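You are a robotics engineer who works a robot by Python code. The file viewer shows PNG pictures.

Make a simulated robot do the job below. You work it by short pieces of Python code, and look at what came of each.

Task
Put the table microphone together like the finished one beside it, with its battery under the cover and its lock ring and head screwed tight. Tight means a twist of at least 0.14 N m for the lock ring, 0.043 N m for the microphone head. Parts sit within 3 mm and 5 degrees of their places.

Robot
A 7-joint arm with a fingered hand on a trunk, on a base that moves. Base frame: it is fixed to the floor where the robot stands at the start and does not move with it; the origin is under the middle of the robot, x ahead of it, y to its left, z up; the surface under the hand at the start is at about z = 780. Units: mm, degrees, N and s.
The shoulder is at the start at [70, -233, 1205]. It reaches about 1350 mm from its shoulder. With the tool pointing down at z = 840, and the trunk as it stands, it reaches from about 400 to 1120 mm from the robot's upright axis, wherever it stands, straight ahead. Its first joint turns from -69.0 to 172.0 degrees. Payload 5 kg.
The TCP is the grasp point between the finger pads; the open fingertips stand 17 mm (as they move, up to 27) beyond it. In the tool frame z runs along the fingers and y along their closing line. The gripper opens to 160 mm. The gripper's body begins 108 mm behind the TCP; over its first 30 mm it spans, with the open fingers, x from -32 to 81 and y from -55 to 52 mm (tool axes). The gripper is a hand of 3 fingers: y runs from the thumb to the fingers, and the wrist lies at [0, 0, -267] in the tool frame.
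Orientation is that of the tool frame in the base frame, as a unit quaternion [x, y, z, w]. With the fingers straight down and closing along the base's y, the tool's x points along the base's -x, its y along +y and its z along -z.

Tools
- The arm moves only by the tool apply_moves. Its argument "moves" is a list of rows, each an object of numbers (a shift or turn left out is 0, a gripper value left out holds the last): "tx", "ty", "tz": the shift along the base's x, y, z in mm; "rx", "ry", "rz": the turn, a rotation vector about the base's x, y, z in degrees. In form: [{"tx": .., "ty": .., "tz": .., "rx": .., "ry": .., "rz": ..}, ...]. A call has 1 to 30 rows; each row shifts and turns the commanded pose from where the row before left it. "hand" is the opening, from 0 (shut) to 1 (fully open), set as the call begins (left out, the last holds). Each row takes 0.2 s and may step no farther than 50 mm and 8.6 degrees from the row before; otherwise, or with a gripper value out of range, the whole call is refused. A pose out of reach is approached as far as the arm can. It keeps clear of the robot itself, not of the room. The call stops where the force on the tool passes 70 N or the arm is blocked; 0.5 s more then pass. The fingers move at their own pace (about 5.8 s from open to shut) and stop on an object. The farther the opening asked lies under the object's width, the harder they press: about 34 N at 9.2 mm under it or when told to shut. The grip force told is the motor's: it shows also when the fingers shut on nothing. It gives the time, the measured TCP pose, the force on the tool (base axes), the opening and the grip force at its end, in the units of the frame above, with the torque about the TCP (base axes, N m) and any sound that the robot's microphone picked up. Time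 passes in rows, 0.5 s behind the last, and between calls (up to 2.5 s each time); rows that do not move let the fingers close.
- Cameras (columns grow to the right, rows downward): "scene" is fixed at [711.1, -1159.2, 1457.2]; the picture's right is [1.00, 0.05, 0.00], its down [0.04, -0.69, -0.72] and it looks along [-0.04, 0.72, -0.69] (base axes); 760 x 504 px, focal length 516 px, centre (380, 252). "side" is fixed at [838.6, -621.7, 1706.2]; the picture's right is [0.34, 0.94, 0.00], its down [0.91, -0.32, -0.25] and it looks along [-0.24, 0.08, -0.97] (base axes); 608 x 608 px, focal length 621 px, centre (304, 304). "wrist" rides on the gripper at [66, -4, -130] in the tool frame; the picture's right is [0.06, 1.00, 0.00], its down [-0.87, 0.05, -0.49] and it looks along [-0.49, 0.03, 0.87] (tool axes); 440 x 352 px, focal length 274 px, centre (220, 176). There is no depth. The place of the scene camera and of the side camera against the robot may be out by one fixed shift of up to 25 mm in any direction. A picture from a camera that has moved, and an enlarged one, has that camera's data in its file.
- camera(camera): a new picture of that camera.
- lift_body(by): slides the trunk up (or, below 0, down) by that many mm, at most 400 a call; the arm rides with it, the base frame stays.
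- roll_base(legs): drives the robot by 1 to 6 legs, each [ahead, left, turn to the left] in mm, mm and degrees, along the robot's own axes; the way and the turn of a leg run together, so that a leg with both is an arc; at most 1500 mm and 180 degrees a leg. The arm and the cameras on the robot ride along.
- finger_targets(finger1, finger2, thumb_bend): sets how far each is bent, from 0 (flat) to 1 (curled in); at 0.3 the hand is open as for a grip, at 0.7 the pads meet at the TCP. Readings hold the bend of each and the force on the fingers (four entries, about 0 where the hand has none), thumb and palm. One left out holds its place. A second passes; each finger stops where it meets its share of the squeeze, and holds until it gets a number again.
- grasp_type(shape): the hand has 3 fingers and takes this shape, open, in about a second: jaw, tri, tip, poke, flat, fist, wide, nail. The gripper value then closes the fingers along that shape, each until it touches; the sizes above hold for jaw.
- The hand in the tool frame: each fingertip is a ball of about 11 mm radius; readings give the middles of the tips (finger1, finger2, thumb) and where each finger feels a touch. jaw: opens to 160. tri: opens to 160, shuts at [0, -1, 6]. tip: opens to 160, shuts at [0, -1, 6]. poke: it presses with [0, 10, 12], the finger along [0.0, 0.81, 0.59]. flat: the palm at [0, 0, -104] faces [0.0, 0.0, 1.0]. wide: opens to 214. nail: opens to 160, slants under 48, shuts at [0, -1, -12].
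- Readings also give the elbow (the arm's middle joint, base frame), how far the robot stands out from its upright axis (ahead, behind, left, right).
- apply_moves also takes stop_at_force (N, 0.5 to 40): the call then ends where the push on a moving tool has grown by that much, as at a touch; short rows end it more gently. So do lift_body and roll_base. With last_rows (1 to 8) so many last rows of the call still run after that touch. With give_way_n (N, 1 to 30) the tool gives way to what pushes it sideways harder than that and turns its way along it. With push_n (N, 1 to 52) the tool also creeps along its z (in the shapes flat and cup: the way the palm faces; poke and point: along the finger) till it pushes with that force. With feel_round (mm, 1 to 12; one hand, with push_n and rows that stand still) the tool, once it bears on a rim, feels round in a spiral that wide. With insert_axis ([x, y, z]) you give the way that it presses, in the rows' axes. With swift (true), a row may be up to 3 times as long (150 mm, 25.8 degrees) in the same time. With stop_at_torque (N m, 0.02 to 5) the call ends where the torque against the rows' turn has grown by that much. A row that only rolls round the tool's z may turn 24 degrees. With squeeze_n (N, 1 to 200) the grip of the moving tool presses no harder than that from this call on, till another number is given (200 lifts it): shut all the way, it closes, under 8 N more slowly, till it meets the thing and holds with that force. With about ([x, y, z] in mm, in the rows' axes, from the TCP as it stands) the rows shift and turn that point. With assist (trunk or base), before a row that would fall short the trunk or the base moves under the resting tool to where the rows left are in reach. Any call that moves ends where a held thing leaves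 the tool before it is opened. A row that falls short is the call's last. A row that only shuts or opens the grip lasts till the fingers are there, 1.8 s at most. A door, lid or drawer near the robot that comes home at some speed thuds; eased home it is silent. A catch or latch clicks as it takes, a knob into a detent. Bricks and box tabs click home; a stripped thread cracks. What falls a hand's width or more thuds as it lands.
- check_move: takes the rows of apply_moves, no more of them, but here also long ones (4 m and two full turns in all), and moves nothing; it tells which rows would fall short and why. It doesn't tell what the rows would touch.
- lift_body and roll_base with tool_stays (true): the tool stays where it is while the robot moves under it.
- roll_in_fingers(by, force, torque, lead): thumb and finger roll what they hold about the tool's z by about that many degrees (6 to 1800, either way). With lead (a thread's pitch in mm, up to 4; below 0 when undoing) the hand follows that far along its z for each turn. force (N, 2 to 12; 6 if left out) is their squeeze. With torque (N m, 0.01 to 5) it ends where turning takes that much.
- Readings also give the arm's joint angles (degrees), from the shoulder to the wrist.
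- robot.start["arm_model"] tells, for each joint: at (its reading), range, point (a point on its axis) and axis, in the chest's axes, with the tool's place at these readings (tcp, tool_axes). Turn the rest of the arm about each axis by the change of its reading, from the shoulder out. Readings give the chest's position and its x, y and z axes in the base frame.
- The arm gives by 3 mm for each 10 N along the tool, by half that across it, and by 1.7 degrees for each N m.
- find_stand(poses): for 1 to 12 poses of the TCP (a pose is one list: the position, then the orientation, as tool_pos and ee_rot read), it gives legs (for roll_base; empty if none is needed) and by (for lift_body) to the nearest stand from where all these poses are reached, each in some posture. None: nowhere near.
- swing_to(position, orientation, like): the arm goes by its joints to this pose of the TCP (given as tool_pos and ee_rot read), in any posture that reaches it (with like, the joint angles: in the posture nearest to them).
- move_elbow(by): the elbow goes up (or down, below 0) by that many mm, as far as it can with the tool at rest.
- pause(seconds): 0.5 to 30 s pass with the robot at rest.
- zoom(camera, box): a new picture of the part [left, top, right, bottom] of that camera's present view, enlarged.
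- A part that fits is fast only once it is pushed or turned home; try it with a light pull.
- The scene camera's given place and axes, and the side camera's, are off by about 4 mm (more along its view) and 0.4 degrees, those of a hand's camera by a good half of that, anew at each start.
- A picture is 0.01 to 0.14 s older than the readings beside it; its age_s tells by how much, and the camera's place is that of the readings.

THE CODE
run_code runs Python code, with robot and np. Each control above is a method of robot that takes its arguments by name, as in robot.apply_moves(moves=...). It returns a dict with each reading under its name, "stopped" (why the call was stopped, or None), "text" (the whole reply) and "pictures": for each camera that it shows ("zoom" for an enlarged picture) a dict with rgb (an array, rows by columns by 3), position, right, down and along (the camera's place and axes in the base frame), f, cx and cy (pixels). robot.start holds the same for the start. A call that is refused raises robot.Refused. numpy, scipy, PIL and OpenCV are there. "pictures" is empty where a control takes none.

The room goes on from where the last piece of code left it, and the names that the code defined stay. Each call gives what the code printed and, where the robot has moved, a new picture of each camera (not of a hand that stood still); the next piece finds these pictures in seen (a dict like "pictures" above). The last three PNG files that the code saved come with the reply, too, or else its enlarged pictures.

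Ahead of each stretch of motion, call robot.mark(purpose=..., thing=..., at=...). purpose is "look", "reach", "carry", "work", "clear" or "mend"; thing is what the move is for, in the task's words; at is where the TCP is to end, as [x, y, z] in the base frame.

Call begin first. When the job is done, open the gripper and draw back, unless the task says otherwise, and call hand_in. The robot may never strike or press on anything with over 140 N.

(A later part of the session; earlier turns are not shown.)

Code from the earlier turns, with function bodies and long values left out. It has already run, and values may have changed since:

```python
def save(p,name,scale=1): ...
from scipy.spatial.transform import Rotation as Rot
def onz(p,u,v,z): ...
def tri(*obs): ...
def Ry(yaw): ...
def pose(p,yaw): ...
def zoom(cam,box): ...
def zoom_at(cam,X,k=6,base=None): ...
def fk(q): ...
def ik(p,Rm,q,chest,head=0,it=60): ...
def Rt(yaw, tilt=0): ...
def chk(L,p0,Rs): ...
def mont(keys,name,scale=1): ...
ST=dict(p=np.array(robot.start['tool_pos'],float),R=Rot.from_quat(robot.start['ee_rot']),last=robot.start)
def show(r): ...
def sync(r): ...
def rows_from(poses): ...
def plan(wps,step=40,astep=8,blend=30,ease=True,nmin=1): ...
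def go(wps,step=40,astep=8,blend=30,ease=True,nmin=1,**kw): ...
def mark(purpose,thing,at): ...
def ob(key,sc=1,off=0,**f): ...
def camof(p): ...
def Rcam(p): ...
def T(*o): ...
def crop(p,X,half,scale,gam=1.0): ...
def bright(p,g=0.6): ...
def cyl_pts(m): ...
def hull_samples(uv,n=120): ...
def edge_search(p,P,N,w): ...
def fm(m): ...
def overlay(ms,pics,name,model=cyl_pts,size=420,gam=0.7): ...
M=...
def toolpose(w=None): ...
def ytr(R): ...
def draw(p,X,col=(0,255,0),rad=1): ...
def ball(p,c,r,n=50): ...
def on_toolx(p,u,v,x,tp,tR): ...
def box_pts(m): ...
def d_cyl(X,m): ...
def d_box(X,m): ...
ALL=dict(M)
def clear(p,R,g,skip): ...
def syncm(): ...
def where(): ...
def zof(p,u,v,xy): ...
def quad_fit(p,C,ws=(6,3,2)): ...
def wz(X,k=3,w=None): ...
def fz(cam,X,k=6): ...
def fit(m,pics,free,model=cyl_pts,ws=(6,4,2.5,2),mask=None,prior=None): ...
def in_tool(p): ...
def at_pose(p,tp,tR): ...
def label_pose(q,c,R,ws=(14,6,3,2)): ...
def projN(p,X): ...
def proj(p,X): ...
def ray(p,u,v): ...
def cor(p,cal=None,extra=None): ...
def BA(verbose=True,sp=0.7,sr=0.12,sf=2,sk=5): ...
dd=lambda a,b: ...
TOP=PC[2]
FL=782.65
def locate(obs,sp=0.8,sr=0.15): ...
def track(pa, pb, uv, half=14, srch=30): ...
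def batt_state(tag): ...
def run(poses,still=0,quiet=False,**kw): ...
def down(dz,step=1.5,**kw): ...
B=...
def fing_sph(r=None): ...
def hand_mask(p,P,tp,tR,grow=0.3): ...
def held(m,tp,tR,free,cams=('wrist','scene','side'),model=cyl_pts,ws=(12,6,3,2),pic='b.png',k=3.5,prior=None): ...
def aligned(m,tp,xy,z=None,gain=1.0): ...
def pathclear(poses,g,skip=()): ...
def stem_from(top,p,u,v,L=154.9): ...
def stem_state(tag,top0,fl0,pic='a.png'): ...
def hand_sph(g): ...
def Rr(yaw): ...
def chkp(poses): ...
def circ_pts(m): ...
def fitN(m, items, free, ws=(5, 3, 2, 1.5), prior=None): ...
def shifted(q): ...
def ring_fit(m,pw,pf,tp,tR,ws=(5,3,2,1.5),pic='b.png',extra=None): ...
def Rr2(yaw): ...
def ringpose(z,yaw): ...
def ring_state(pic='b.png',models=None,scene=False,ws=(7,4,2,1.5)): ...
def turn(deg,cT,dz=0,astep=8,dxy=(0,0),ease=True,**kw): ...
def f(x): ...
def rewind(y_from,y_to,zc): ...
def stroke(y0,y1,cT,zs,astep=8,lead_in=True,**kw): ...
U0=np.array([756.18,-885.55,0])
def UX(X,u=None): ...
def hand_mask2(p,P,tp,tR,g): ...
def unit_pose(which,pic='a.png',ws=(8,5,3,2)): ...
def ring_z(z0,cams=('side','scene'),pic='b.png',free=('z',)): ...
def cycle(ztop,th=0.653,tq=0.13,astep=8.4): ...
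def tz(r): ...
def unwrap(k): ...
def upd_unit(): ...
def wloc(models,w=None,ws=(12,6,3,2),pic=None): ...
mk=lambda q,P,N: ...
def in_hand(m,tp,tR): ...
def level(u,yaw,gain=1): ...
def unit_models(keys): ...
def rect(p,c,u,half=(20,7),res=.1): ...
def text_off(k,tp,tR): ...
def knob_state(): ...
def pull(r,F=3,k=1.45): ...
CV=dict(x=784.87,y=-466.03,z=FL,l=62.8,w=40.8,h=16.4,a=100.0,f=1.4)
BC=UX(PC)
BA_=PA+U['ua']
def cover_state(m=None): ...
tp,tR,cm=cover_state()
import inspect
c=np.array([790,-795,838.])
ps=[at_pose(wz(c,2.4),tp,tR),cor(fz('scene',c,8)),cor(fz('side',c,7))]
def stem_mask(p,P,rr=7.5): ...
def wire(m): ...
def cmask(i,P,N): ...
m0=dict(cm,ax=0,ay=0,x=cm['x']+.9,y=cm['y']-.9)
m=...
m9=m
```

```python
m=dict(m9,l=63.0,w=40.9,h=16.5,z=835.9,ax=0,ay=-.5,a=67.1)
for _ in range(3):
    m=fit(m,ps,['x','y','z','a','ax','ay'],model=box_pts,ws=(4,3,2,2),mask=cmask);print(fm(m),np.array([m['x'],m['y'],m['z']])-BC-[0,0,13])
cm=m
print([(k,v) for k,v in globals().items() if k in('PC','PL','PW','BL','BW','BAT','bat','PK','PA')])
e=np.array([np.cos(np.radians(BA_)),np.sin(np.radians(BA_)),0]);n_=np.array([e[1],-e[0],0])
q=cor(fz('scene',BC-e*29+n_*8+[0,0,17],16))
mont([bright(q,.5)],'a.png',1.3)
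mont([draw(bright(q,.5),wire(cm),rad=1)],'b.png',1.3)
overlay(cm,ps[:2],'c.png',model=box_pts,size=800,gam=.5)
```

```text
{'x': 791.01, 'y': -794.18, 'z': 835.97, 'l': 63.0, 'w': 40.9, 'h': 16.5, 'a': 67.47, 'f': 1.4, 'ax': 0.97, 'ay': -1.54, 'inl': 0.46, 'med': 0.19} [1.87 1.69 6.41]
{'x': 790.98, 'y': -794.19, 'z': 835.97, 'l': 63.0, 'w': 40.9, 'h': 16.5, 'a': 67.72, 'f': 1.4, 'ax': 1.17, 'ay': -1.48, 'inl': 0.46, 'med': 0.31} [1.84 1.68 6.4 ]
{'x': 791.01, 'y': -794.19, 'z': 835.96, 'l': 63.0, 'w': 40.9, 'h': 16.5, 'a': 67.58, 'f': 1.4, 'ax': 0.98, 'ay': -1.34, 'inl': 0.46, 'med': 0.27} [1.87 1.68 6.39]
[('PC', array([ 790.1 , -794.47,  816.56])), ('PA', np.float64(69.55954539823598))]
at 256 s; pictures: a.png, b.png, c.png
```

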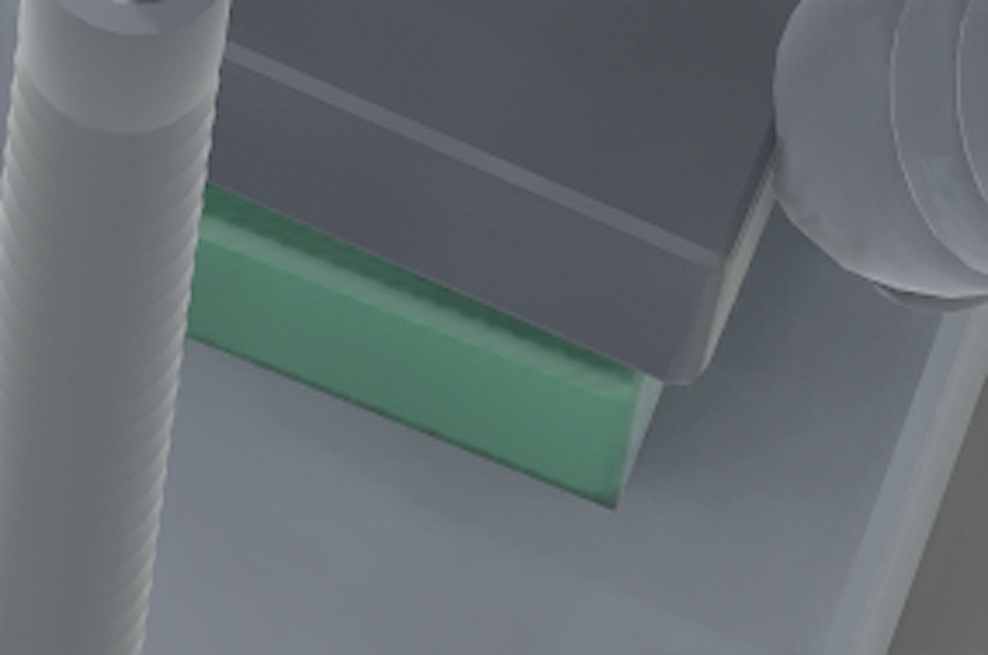

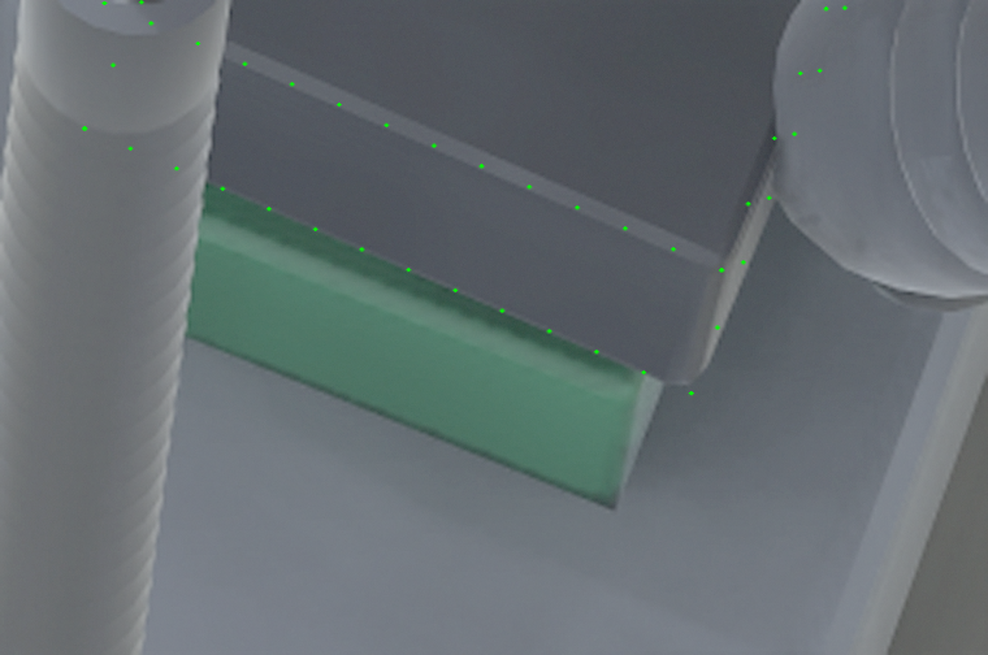

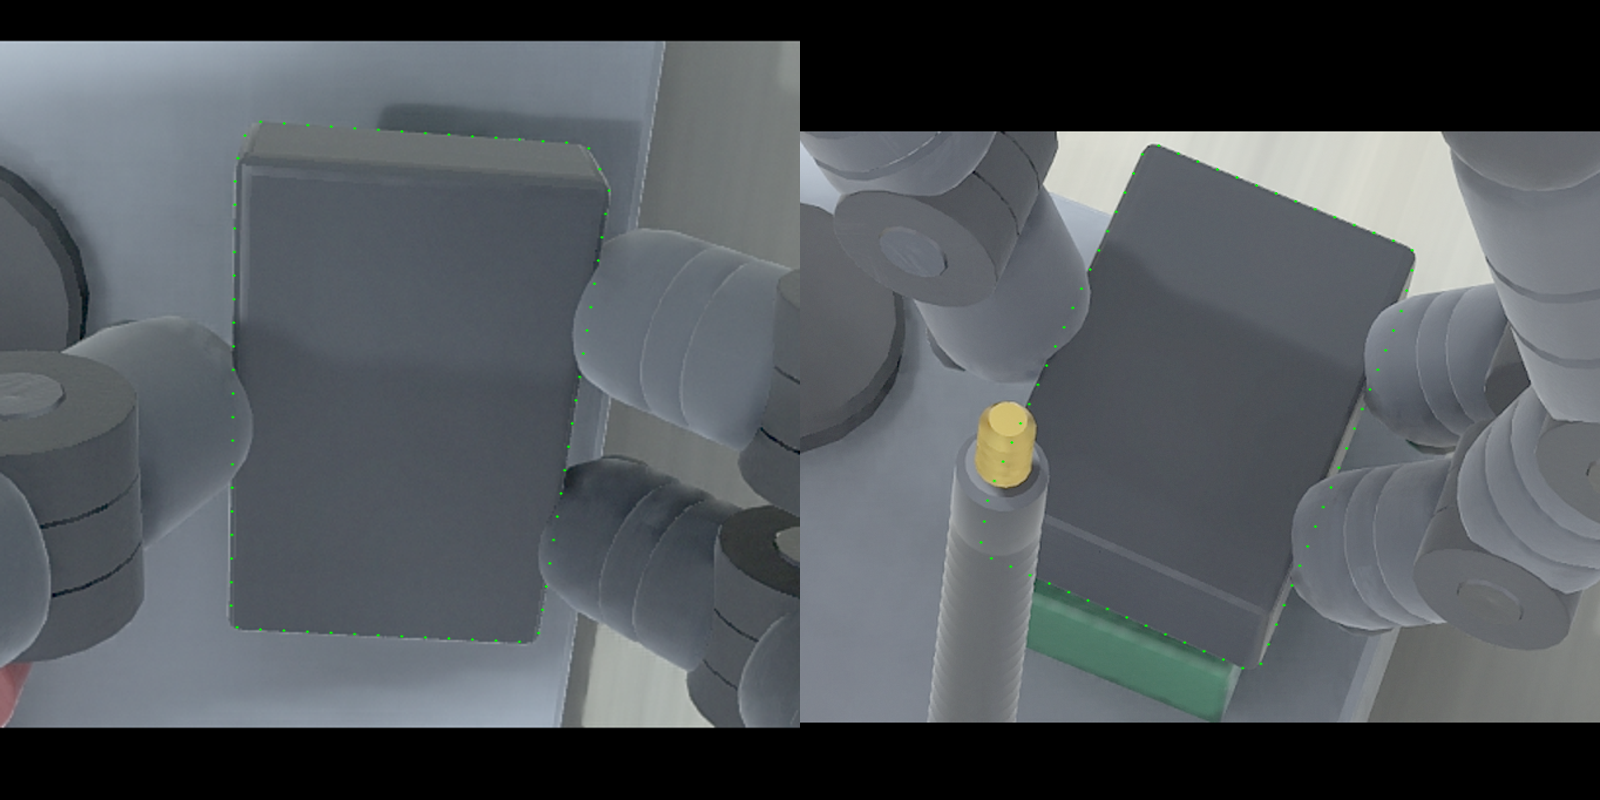

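```python
def cover_move(m,tp,z,gain=.6,**kw):
    c=np.array([m['x'],m['y'],m['z']]);Rl=Rot.from_rotvec([gain*m['ay'],-gain*m['ax'],BA_-m['a']],degrees=True)
    p=ST['p']+(np.r_[BC[:2],z]+Rl.apply(tp-c)-tp);return p,Rl*ST['R']
def cover_state(m):
    global ps,tp,tR
    tp,tR=wloc(unit_models(['ringtop','ringhole','spk','vol']))
    c=box_pts(m).mean(0);ps=[at_pose(wz(c,2.4),tp,tR),cor(fz('scene',c-[0,0,5],8))]
    m=fit(m,ps,['x','y','z'],model=box_pts,ws=(10,6,3),mask=cmask)
    m=fit(m,ps,['x','y','z','a','ax','ay'],model=box_pts,ws=(4,3,2,2),mask=cmask)
    print(fm(m),'off',np.array([m['x'],m['y'],m['z']])-BC-[0,0,13],m['a']-BA_)
    overlay(m,ps,'a.png',model=box_pts,size=700,gam=.5)
    q=cor(fz('scene',BC-e*29+n_*8+[0,0,15],16));mont([bright(q,.5)],'b.png',1.2)
    return m
p,R=cover_move(cm,tp,TOP+13+1.3)
mark('carry','battery cover',p)
r=go([(p,R)],step=3,nmin=3,still=1)
cm=cover_state(dict(cm,x=BC[0],y=BC[1],z=TOP+14.3,a=BA_,ax=.4,ay=-.5))
```

```text
pos [789.5, -796.4, 851.3] yaw,tilt,roll [-110.78    0.48    0.5 ] cmd [ 786.61 -797.1   850.37] {'stopped': None, 'time_s': 256.8, 'wrist_force': [-0.9, -0.5, -0.5], 'torque': [0.04, 0.03, -0.03], 'finger_gap': 36.7, 'finger_force': 24.8, 'shape': 'jaw', 'bend': [0.6, 0.61, 0.61], 'finger forces': [11.7, 12.6, 0.0, 0.1, 24.3, 0.0], 'fingertips': [[14.4, 30.3, 6.4], [-15.0, 28.5, 5.8], [0.2, -27.5, 4.4]], 'touch': [[14.8, 22.4, 6.3], [-15.5, 22.5, 6.3], [-0.1, -19.7, 4.6]], 'joint angles': [-55.5, 128.9, 18.5, 68.7, -55.2, 33.2, 125.9], "joints allow a turn about the tool's z of": [50.0, -330.0]}
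wloc [-0.7  -0.72 -0.98  0.13  0.07 -0.02] med 0.22 n [53, 41, 43, 38] -> [ 788.48 -797.15  850.26] [-110.68    0.64    0.37]
{'x': 789.57, 'y': -796.78, 'z': 830.36, 'l': 63.0, 'w': 40.9, 'h': 16.5, 'a': 68.54, 'f': 1.4, 'ax': 0.44, 'ay': -0.58, 'inl': 0.6, 'med': 0.2} off [ 0.43 -0.92  0.79] -0.0055044456035915346
at 257 s; pictures: scene, wrist, side, a.png, b.png
```

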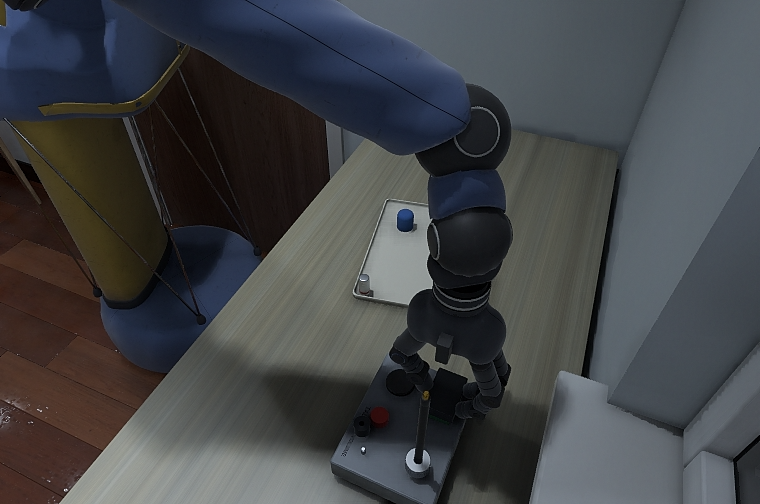

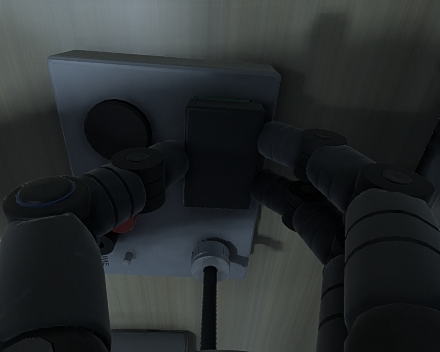

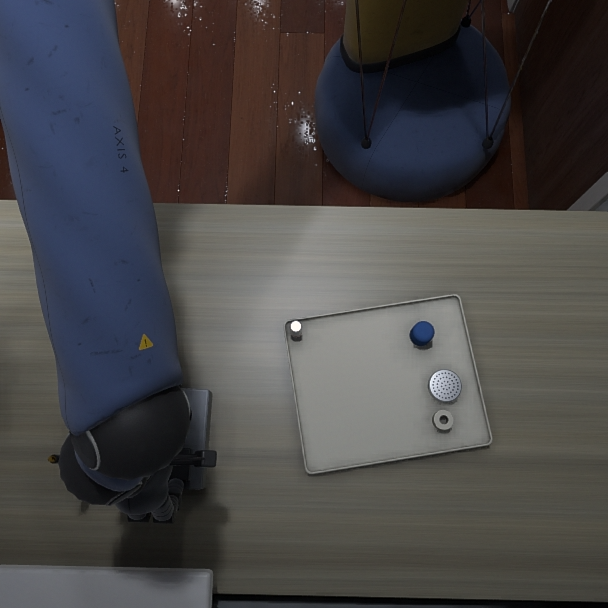

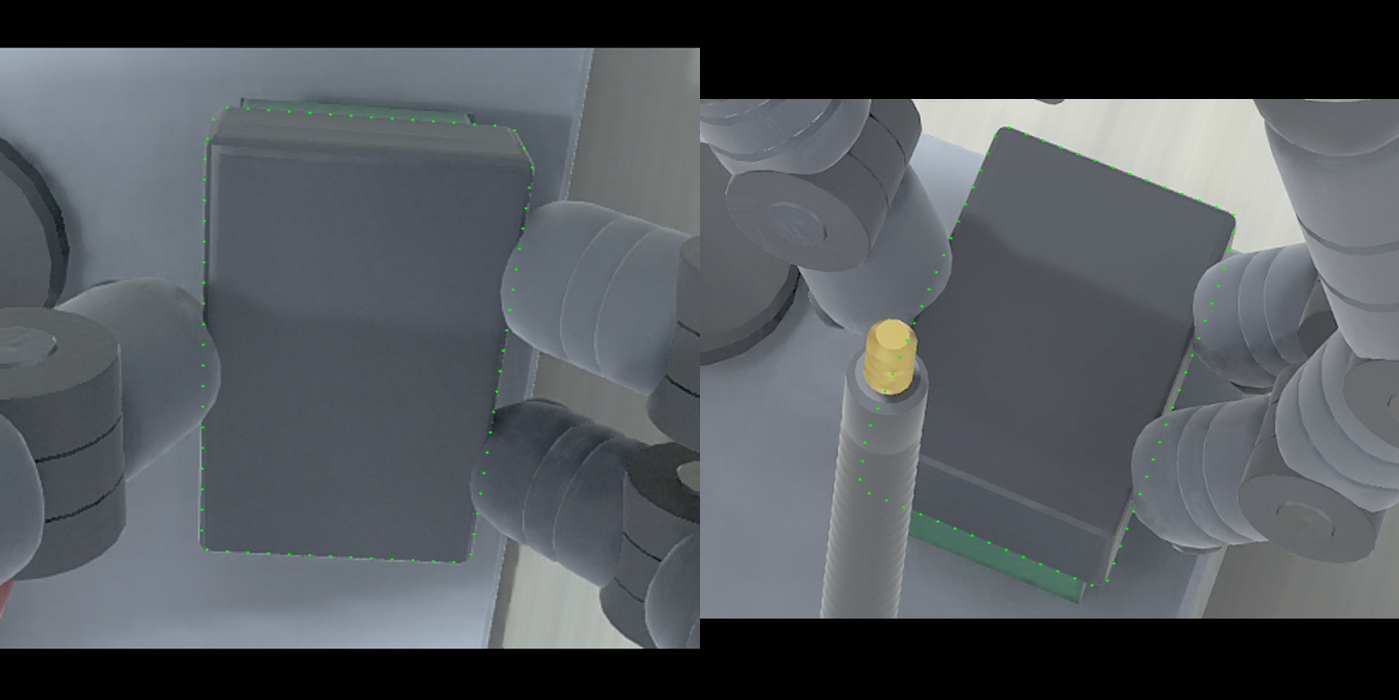

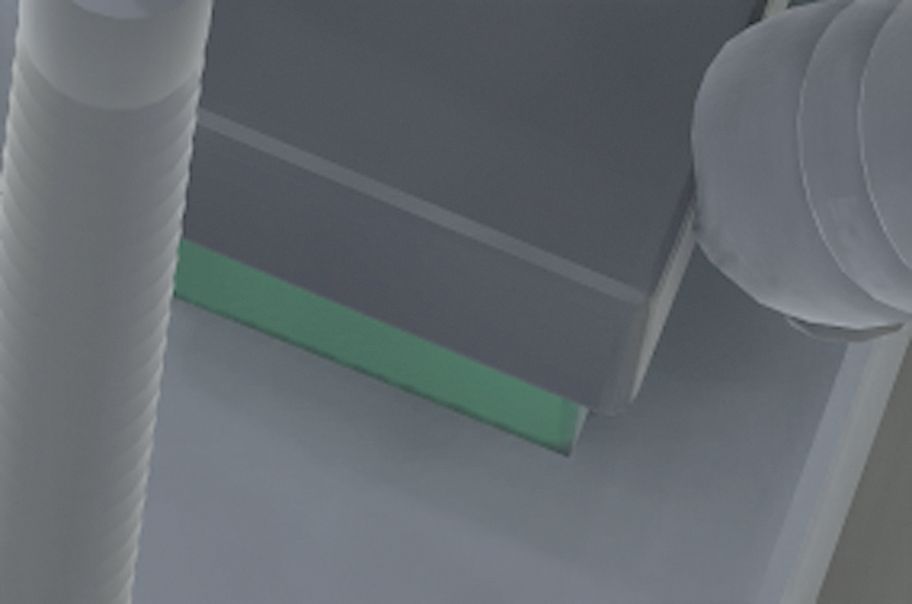

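```python
p,R=cover_move(cm,tp,cm['z'],gain=.5)
mark('work','battery cover',p-[0,0,14])
poses=[(p,R),(p-[0,0,.5],R)]+[(p-[0,0,d],R) for d in np.arange(1.7,27,1.5)]
r=run(poses,stop_at_force=18)
print(r['text'][:400])
```

```text
pos [787.4, -795.2, 836.5] yaw,tilt,roll [-110.78    0.72    1.04] cmd [ 786.11 -796.09  836.5 ] {'stopped': "stopped in row 18: the force on the tool changed by as much as was asked; the commanded pose now lies on the row's line, as far along as the tool got", 'time_s': 260.9, 'wrist_force': [-0.9, 0.2, 3.5], 'torque': [-0.01, 0.04, 0.02], 'finger_gap': 37.5, 'finger_force': 25.0, 'shape': 'jaw', 'bend': [0.61, 0.61, 0.61], 'finger forces': [11.8, 13.3, 0.0, 0.0, 26.1, 0.0], 'fingertips': [[14.9, 28.8, 5.7], [-15.0, 28.5, 5.8], [0.2, -27.5, 4.4]], 'touch': [[15.0, 21.8, 5.2], [-14.7, 20.6, 6.3], [-0.2, -20.1, 3.6]], 'joint angles': [-56.6, 128.5, 19.1, 69.1, -54.2, 31.8, 126.5], "joints allow a turn about the tool's z of": [50.0, -330.0], 'heard': 'snap', 'stopped in row 18': "the force on the tool changed by as much as was asked; the commanded pose now lies on the row's line, as far along as the tool got"}
time_s: 260.9
tool_pos: [787.4, -795.2, 836.5]
ee_rot: [0.823, 0.568, 0.0, 0.011]
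wrist_force: [-0.9, 0.2, 3.5]
torque: [-0.01, 0.04, 0.02]
finger_gap: 37.5
finger_force: 25.0
shape: jaw
bend: [0.61, 0.61, 0.61]
finger forces: [11.8, 13.3, 0.0, 0.0, 26.1, 0.0]
fingertips: [[14.9, 28.8, 5.7], [-15.0, 28.5, 5.8], [0.2, -27.5, 4.4]]
touch: [[15.0, 21.8, 5.2], [-14.7, 20.6, 6.3], [-0.2, -20.1, 3.6]]
j
at 261 s; pictures: scene, wrist, side
```

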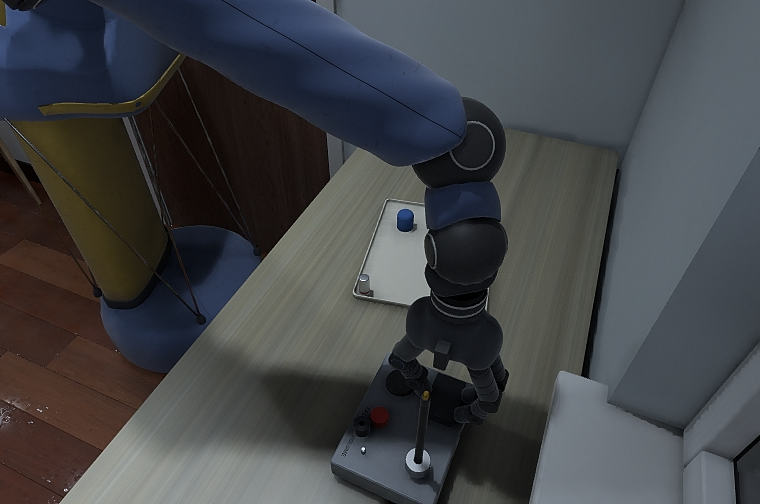

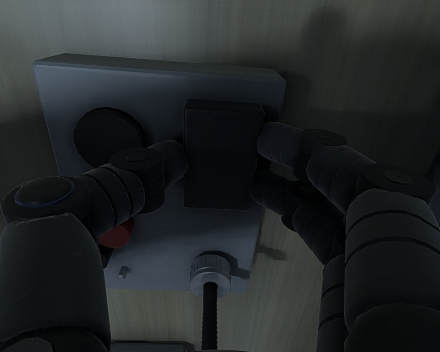

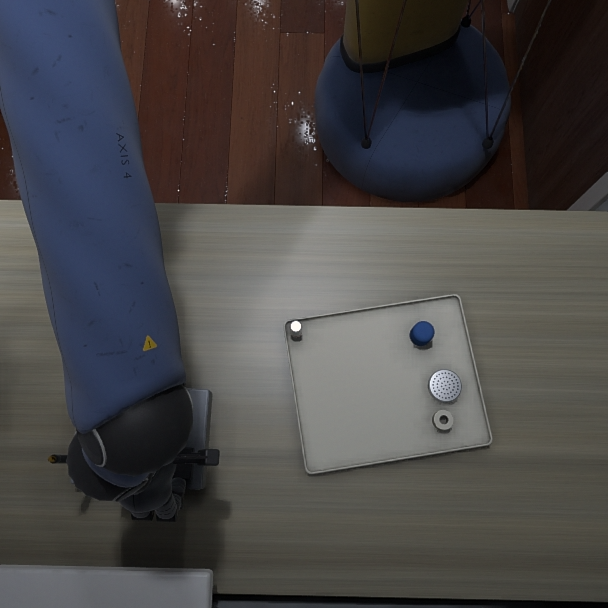

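```python
mark('work','battery cover',ST['p']+[0,0,1])
r=pull(r,F=3)
cm=cover_state(dict(cm,x=BC[0],y=BC[1],z=TOP,a=BA_,ax=0,ay=0))
```

```text
pos [788.8, -795.0, 837.4] yaw,tilt,roll [-110.62    0.72    1.04] cmd [ 786.11 -796.09  840.98] {'stopped': None, 'time_s': 262.0, 'wrist_force': [3.3, 0.9, -7.1], 'mean force': [3.43, 0.51, -6.11], 'torque': [0.03, -0.01, 0.04], 'finger_gap': 36.9, 'finger_force': 25.1, 'shape': 'jaw', 'bend': [0.6, 0.61, 0.61], 'finger forces': [11.9, 13.2, 0.1, 0.1, 21.8, 0.1], 'fingertips': [[15.1, 30.0, 6.6], [-14.6, 29.5, 5.6], [0.2, -27.5, 4.4]], 'touch': [[14.5, 22.1, 6.2], [-14.6, 21.4, 6.1], [0.8, -18.7, 4.9]], 'joint angles': [-55.9, 128.2, 19.0, 69.7, -54.3, 31.4, 126.6], "joints allow a turn about the tool's z of": [50.0, -330.0]}
wloc [-0.66 -0.98 -0.62  0.17  0.04 -0.01] med 0.26 n [49, 40, 38, 35] -> [ 787.64 -796.21  837.15] [-110.57    0.84    0.96]
{'x': 789.17, 'y': -795.82, 'z': 816.9, 'l': 63.0, 'w': 40.9, 'h': 16.5, 'a': 68.94, 'f': 1.4, 'ax': -0.09, 'ay': -0.53, 'inl': 0.6, 'med': 0.29} off [  0.03   0.04 -12.66] 0.3941017545289043
at 262 s; pictures: scene, wrist, side, a.png, b.png
```

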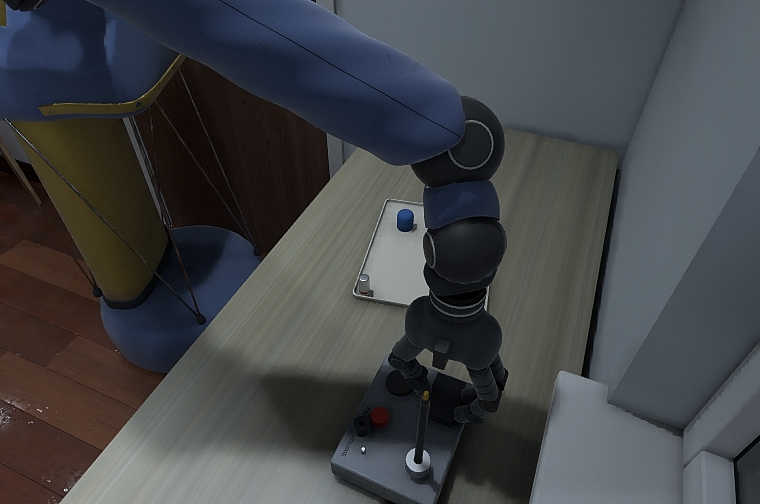

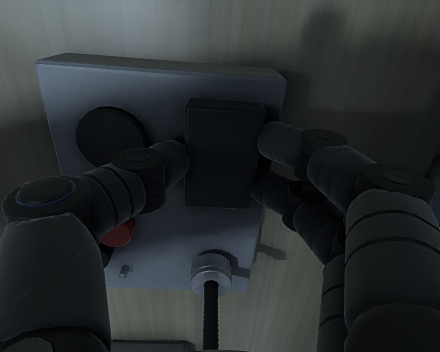

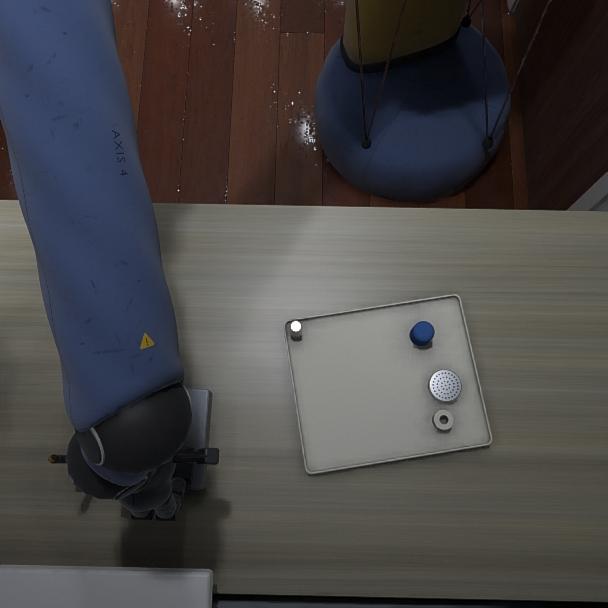

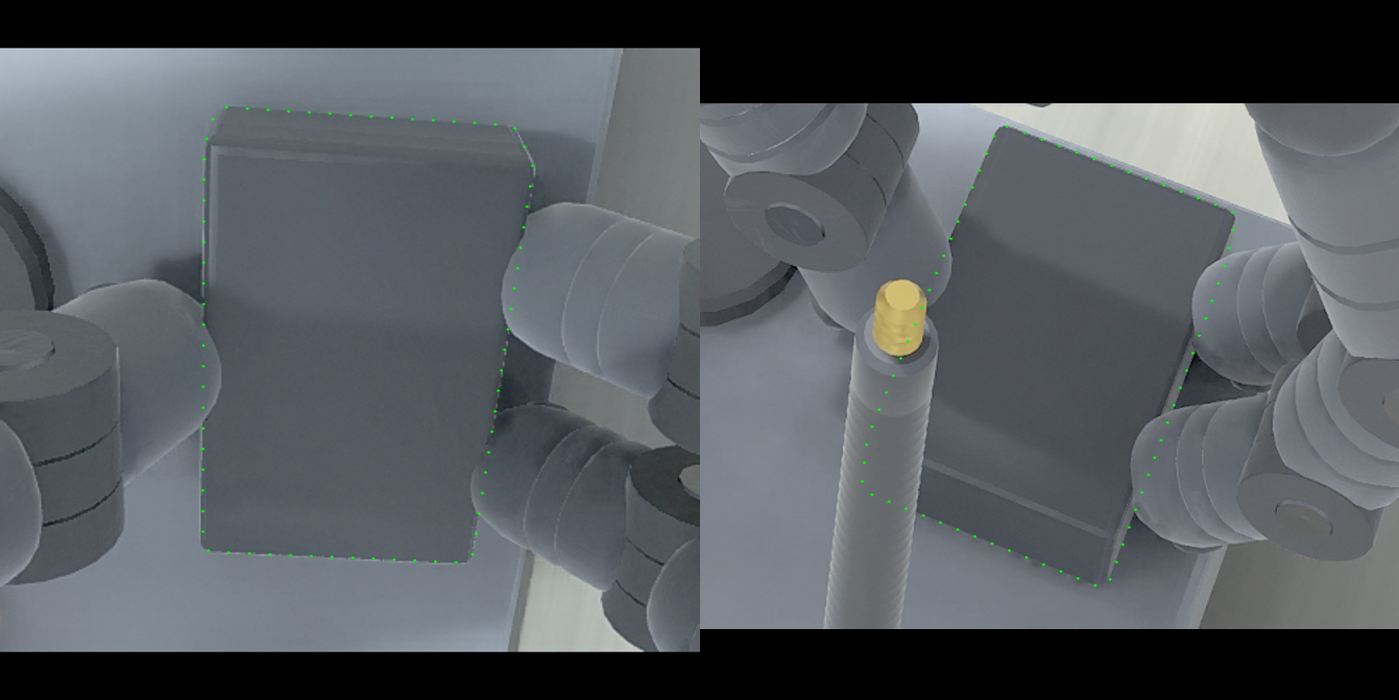

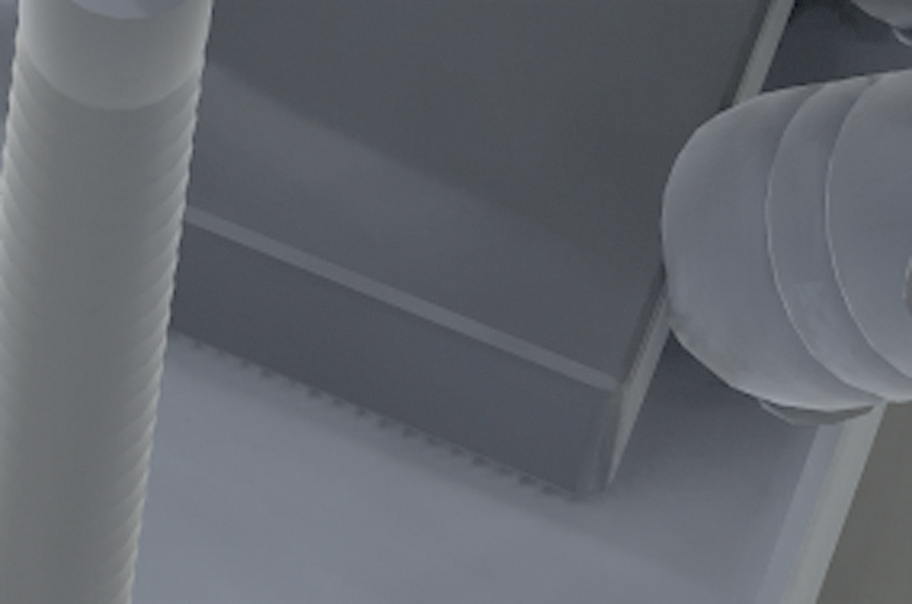

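```python
mark('clear','battery cover',[787.6,-796.2,837])
r=run([(ST['p']+[1.2,0,-3.2],ST['R'])],still=1,hand=48/160)
ALL['u_batt']=dict(CV,x=BC[0],y=BC[1],z=TOP,a=BA_)
for k,v in ALL.items(): print(k,fm(v))
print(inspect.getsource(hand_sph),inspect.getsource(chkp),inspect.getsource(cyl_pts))
```

```text
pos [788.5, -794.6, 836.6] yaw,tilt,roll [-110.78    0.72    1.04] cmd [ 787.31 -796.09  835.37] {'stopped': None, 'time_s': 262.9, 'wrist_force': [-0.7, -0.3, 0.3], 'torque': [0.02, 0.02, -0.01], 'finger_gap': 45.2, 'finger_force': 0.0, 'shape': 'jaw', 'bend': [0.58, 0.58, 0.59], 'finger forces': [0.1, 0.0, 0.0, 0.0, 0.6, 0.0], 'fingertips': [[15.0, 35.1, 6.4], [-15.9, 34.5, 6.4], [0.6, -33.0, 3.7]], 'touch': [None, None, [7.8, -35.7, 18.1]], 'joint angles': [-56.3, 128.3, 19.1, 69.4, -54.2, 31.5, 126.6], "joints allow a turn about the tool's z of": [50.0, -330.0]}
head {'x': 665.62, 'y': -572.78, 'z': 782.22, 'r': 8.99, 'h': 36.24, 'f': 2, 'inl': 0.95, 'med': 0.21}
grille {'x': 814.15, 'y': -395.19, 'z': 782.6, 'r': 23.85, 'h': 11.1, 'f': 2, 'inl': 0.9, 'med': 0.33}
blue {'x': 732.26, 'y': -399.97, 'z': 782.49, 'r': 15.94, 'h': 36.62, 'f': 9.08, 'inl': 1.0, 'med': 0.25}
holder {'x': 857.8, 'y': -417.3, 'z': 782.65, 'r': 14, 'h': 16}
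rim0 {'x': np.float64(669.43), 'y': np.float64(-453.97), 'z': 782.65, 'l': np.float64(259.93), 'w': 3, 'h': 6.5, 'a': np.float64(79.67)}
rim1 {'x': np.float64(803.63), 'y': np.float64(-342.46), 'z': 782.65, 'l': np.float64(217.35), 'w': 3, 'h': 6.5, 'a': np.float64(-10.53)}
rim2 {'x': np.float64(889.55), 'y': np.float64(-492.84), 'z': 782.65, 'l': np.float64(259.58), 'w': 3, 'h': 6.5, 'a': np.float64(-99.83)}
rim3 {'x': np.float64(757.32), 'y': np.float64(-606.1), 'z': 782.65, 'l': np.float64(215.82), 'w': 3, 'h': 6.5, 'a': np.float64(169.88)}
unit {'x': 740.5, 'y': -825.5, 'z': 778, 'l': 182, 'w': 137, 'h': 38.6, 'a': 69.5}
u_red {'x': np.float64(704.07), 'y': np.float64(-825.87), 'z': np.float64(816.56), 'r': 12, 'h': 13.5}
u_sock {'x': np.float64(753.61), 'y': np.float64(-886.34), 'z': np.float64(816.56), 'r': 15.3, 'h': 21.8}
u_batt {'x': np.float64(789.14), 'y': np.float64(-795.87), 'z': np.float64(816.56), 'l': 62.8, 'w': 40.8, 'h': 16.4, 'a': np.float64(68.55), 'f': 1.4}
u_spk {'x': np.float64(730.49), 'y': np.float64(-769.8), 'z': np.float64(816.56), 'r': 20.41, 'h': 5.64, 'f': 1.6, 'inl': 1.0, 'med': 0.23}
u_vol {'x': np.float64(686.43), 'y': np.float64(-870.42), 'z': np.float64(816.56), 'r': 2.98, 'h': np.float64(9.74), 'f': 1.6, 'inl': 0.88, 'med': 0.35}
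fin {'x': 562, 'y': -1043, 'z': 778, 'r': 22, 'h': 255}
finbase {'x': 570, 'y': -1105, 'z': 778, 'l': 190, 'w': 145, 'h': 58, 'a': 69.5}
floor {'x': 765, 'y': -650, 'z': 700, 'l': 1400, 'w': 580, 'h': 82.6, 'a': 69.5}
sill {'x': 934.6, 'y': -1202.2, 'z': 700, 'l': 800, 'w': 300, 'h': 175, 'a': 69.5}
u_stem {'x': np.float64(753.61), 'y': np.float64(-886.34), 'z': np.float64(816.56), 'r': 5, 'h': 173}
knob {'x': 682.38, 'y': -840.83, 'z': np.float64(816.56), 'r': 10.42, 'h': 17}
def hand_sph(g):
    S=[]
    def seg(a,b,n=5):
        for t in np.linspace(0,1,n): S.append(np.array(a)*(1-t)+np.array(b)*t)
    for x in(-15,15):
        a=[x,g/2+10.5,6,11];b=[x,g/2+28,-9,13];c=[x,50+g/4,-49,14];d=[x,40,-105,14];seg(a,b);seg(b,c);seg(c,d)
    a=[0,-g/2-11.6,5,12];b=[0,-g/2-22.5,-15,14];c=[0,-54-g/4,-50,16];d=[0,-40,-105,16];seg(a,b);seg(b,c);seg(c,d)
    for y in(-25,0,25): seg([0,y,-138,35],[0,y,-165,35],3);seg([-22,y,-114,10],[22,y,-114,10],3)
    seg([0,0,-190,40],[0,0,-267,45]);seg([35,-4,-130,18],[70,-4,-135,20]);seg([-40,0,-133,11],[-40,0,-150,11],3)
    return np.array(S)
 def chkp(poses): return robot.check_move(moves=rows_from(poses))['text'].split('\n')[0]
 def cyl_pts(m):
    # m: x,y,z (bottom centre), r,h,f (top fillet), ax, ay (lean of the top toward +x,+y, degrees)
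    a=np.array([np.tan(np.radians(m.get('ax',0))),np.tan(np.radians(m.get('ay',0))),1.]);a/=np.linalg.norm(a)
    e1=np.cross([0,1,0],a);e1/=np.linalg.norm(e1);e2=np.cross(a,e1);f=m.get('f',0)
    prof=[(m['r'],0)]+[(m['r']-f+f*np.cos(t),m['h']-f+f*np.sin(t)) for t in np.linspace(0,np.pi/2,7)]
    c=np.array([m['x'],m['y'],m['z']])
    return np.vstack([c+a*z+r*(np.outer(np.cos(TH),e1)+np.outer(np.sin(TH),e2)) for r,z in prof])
at 263 s; pictures: scene, wrist, side
```

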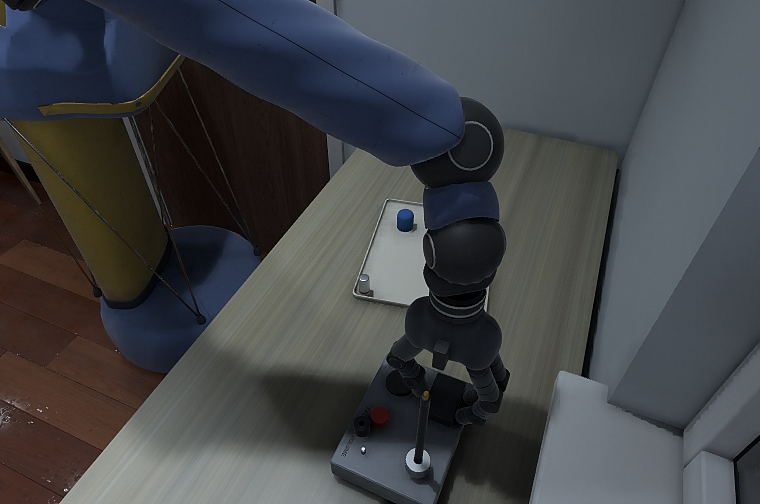

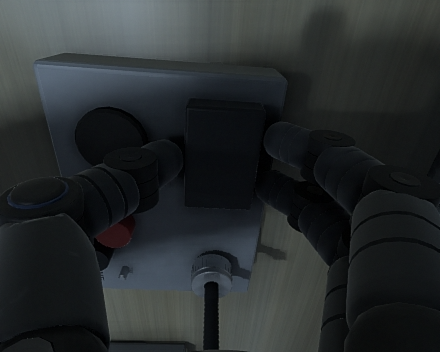

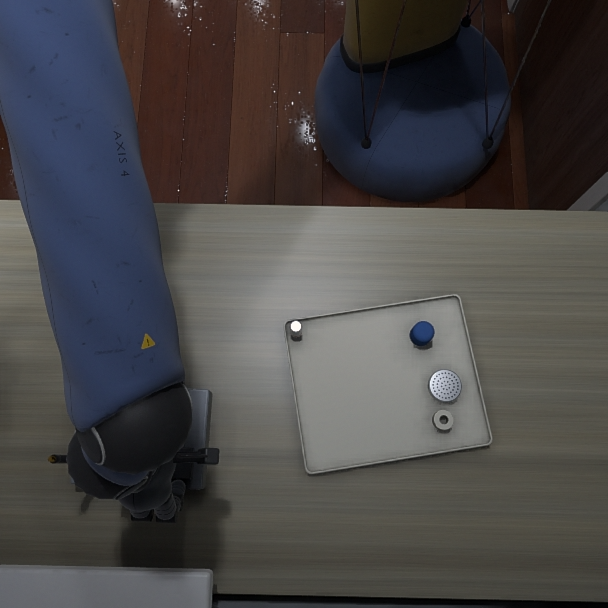

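```python
ST['p']=np.array([788.3,-795.2,836.5])
KP=np.array([682.38,-840.83,TOP]);kT=np.array([7.6,-1.2,5.2])
Rk=Rt(33);pk=KP+[0,0,14.8]-Rk.apply(kT);print(pk)
wps=[(ST['p']+[0,0,36],None),(np.array([725,-790,890.]),Rt(-25)),(pk+[0,0,30],Rk)]
poses=plan(wps,step=40,astep=8.3,blend=16);print(len(poses),pathclear(poses,45));print(chkp(poses))
print(pathclear([(pk+[0,0,z],Rk) for z in(30,20,10,5,0)],39,skip=('unit',)))
ALL['floor']['h']=79.0
ALL['tray']=dict(x=779.5,y=-473.5,z=770,l=260,w=217,h=12.65,a=79.8)
def tiltpose(P,yaw,t,phi=22.5):
    # P pinch point; turn about the thumb-finger1 line, camera side down
    R=Rt(yaw);d=R.apply([np.sin(np.radians(phi)),np.cos(np.radians(phi)),0]);R2=Rot.from_rotvec(-t*d,degrees=True)*R
    return np.array(P)-R2.apply(kT),R2
for P in([740,-665,779+15],[760,-670,779+15],[760,-520,FL+15]):
  for yaw in(-45,-30,-20,-10,0):
    p,R=tiltpose(P,yaw,62);print(P,yaw,R.apply([0,0,1]).round(2),clear(p,R,30,()),robot.check_move(moves=rows_from([tiltpose(P,yaw,0),(p,R)]))['text'].split('\n')[0][:100])
```

```text
[ 688.1  -835.68  836.56]
21 [(6, 'u_batt'), (24, 'u_batt'), (25, 'u_batt'), (26, 'u_batt'), (28, 'u_batt'), (30, 'u_batt'), (31, 'u_batt'), (33, 'u_batt'), (35, 'u_batt'), (36, 'u_batt'), (38, 'u_batt'), (42, 'u_red'), (42, 'u_red'), (36, 'u_stem'), (29, 'u_stem'), (23, 'u_stem'), (19, 'u_stem'), (15, 'u_stem'), (12, 'u_stem'), (10, 'u_stem'), (9, 'u_stem')]
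every row is in reach
[(10, 'u_stem'), (10, 'u_stem'), (10, 'knob'), (8, 'u_red'), (6, 'u_vol')]
[740, -665, 794] -45 [ 0.82 -0.34 -0.47] (1, 'floor') every row is in reach
[740, -665, 794] -30 [ 0.88 -0.12 -0.47] (-1, 'unit') every row is in reach
[740, -665, 794] -20 [ 0.88  0.04 -0.47] (-10, 'unit') every row is in reach
[740, -665, 794] -10 [ 0.86  0.19 -0.47] (-16, 'unit') every row is in reach
[740, -665, 794] 0 [ 0.82  0.34 -0.47] (-16, 'unit') every row is in reach
[760, -670, 794] -45 [ 0.82 -0.34 -0.47] (1, 'floor') every row is in reach
[760, -670, 794] -30 [ 0.88 -0.12 -0.47] (-13, 'unit') every row is in reach
[760, -670, 794] -20 [ 0.88  0.04 -0.47] (-16, 'unit') every row is in reach
[760, -670, 794] -10 [ 0.86  0.19 -0.47] (-16, 'unit') every row is in reach
[760, -670, 794] 0 [ 0.82  0.34 -0.47] (-16, 'unit') every row is in reach
[760, -520, 797.65] -45 [ 0.82 -0.34 -0.47] (1, 'tray') every row is in reach
[760, -520, 797.65] -30 [ 0.88 -0.12 -0.47] (-4, 'head') every row is in reach
[760, -520, 797.65] -20 [ 0.88  0.04 -0.47] (-4, 'head') every row is in reach
[760, -520, 797.65] -10 [ 0.86  0.19 -0.47] (1, 'tray') every row is in reach
[760, -520, 797.65] 0 [ 0.82  0.34 -0.47] (1, 'tray') every row is in reach
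at 263 s; pictures: scene, wrist, side
```

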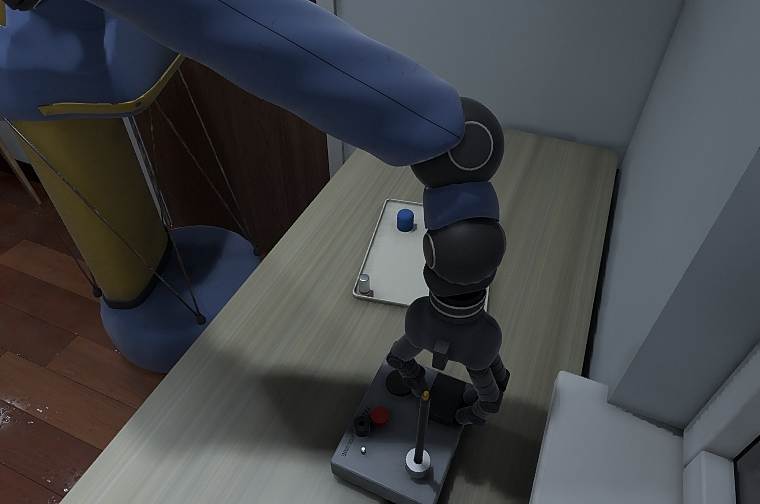

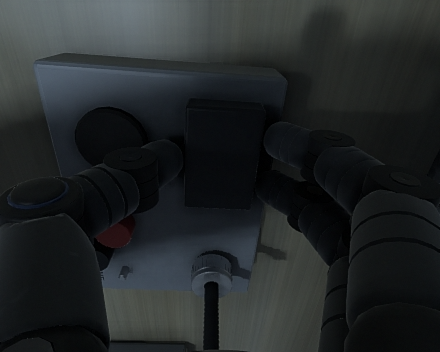

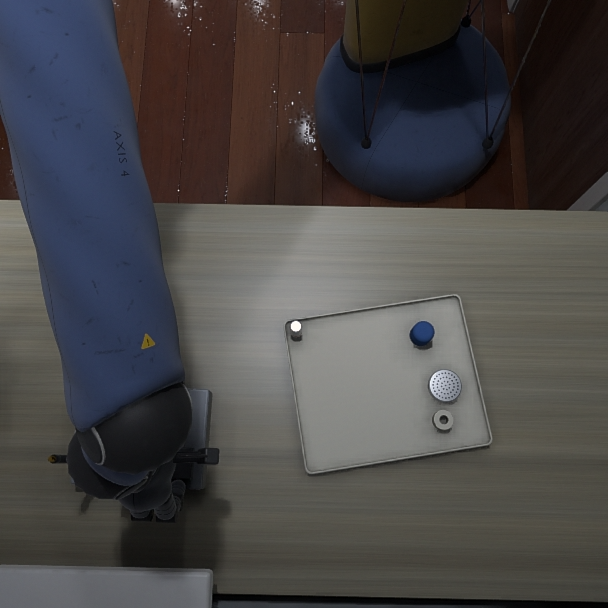

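```python
wps=[(ST['p']+[1,0,36],None),(np.array([720,-790,888.]),Rt(-25)),(pk+[-1,1,26],Rk)]
poses=plan(wps,step=36,astep=8.3,blend=14)
mark('mend','volume knob',pk)
r=run(poses,squeeze_n=9)
tp,tR=wloc(unit_models(['ringtop','ringhole','spk','red']),pic='a.png')
kn=dict(x=KP[0],y=KP[1],z=TOP,r=10.42,h=17,f=.5)
kn=held(kn,tp,tR,['x','y'],cams=('wrist',),ws=(8,4,3,2))
print(tR.inv().apply(np.array([kn['x'],kn['y'],TOP+14.8])-tp))
```

```text
pos [687.6, -833.8, 863.8] yaw,tilt,roll [32.77  0.14  0.08] cmd [ 687.1  -834.68  862.56] {'stopped': None, 'time_s': 267.6, 'wrist_force': [-0.1, -0.6, -0.4], 'torque': [0.0, 0.04, -0.02], 'finger_gap': 48.2, 'finger_force': 0.1, 'shape': 'jaw', 'bend': [0.58, 0.58, 0.58], 'finger forces': [0.1, 0.1, 0.0, 0.0, 0.0, 0.0], 'fingertips': [[15.1, 33.5, 5.4], [-14.9, 34.4, 7.0], [-0.6, -36.8, 4.4]], 'joint angles': [-41.3, 136.5, -16.3, 82.5, -23.9, 39.6, -1.5], "joints allow a turn about the tool's z of": [200.0, -190.0]}
wloc [-1.02 -0.53 -0.29 -0.14  0.03  0.06] med 0.29 n [0, 0, 52, 51] -> [ 687.49 -834.12  863.48] [32.84  0.1   0.04]
held {'x': 682.71, 'y': -840.45, 'z': np.float64(816.56), 'r': 10.42, 'h': 17, 'f': 0.5, 'inl': 0.94, 'med': 0.33}
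[ 7.5  -2.76 32.1 ]
at 268 s; pictures: scene, wrist, side, a.png, b.png
```

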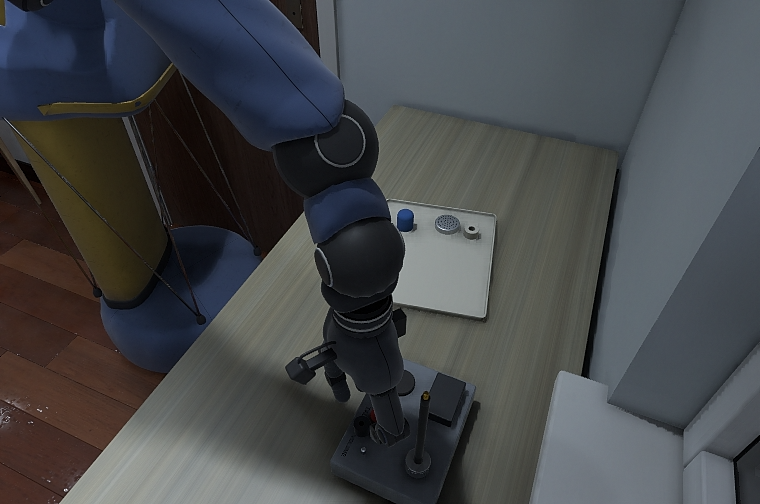

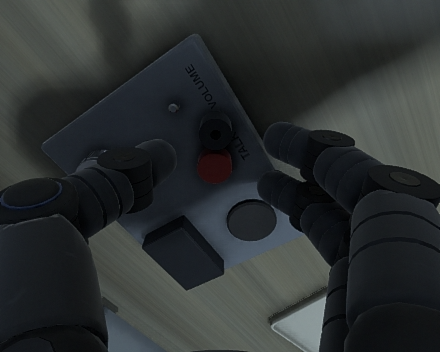

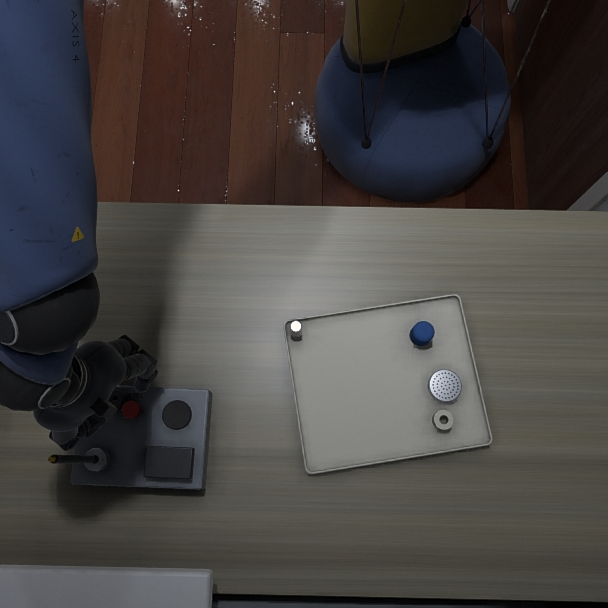

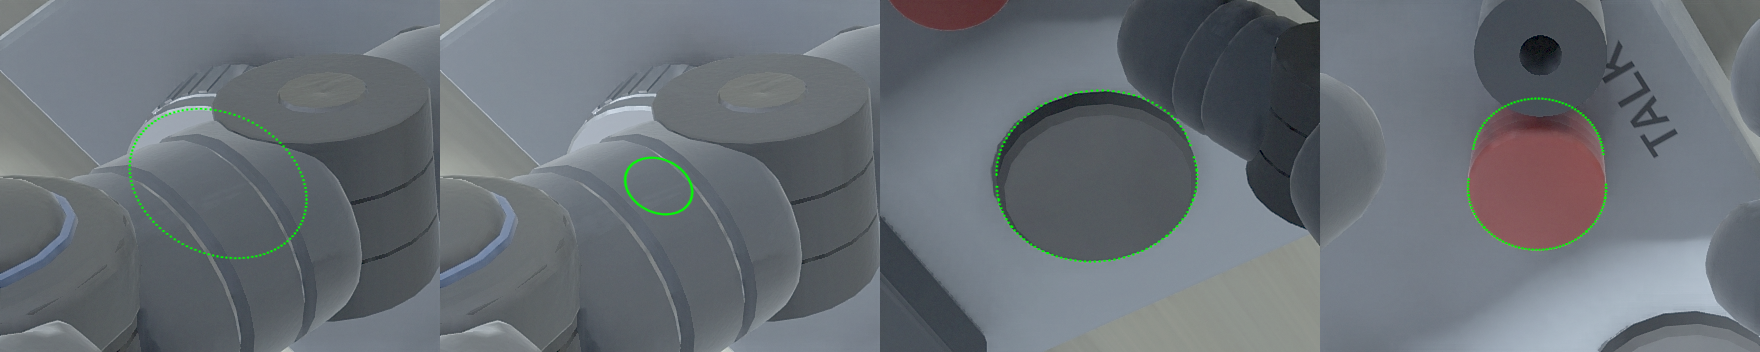

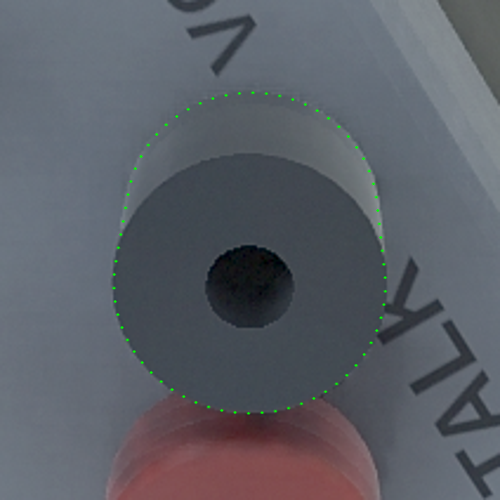

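```python
KP=np.array([kn['x'],kn['y'],TOP]);pk=KP+[0,0,14.2]-tR.apply(kT)
p=ST['p']+(pk-tp)
mark('mend','volume knob',pk)
r=go([(p,None)],step=8,hand=39/160,stop_at_force=4)
tp,tR=wloc(unit_models(['spk','red','vol']))
print(tR.inv().apply(KP+[0,0,14.2]-tp))
mont([bright(at_pose(wz(KP+[0,0,12],2.2),tp,tR),.55),bright(cor(fz('scene',KP+[0,0,12])),.55)],'a.png',1.3)
```

```text
pos [689.3, -836.6, 837.1] yaw,tilt,roll [32.63  0.14  0.08] cmd [ 688.05 -835.9   835.06] {'stopped': None, 'time_s': 269.2, 'wrist_force': [-0.2, 0.1, 0.6], 'torque': [0.0, 0.0, -0.03], 'finger_gap': 40.6, 'finger_force': 0.1, 'shape': 'jaw', 'bend': [0.6, 0.6, 0.6], 'finger forces': [0.1, 0.1, 0.1, 0.0, 0.1, 0.0], 'fingertips': [[14.7, 30.5, 6.5], [-15.1, 29.7, 5.9], [-0.2, -32.1, 3.2]], 'joint angles': [-43.8, 135.5, -15.0, 81.8, -23.2, 38.3, -1.3], "joints allow a turn about the tool's z of": [200.0, -190.0]}
wloc [ 0.13  0.61 -3.    0.03 -0.15  0.41] med 0.76 n [52, 40, 28] -> [ 689.58 -835.03  834.21] [33.23  0.42  0.12]
[ 8.74 -0.78  3.38]
at 269 s; pictures: scene, wrist, side, a.png
```

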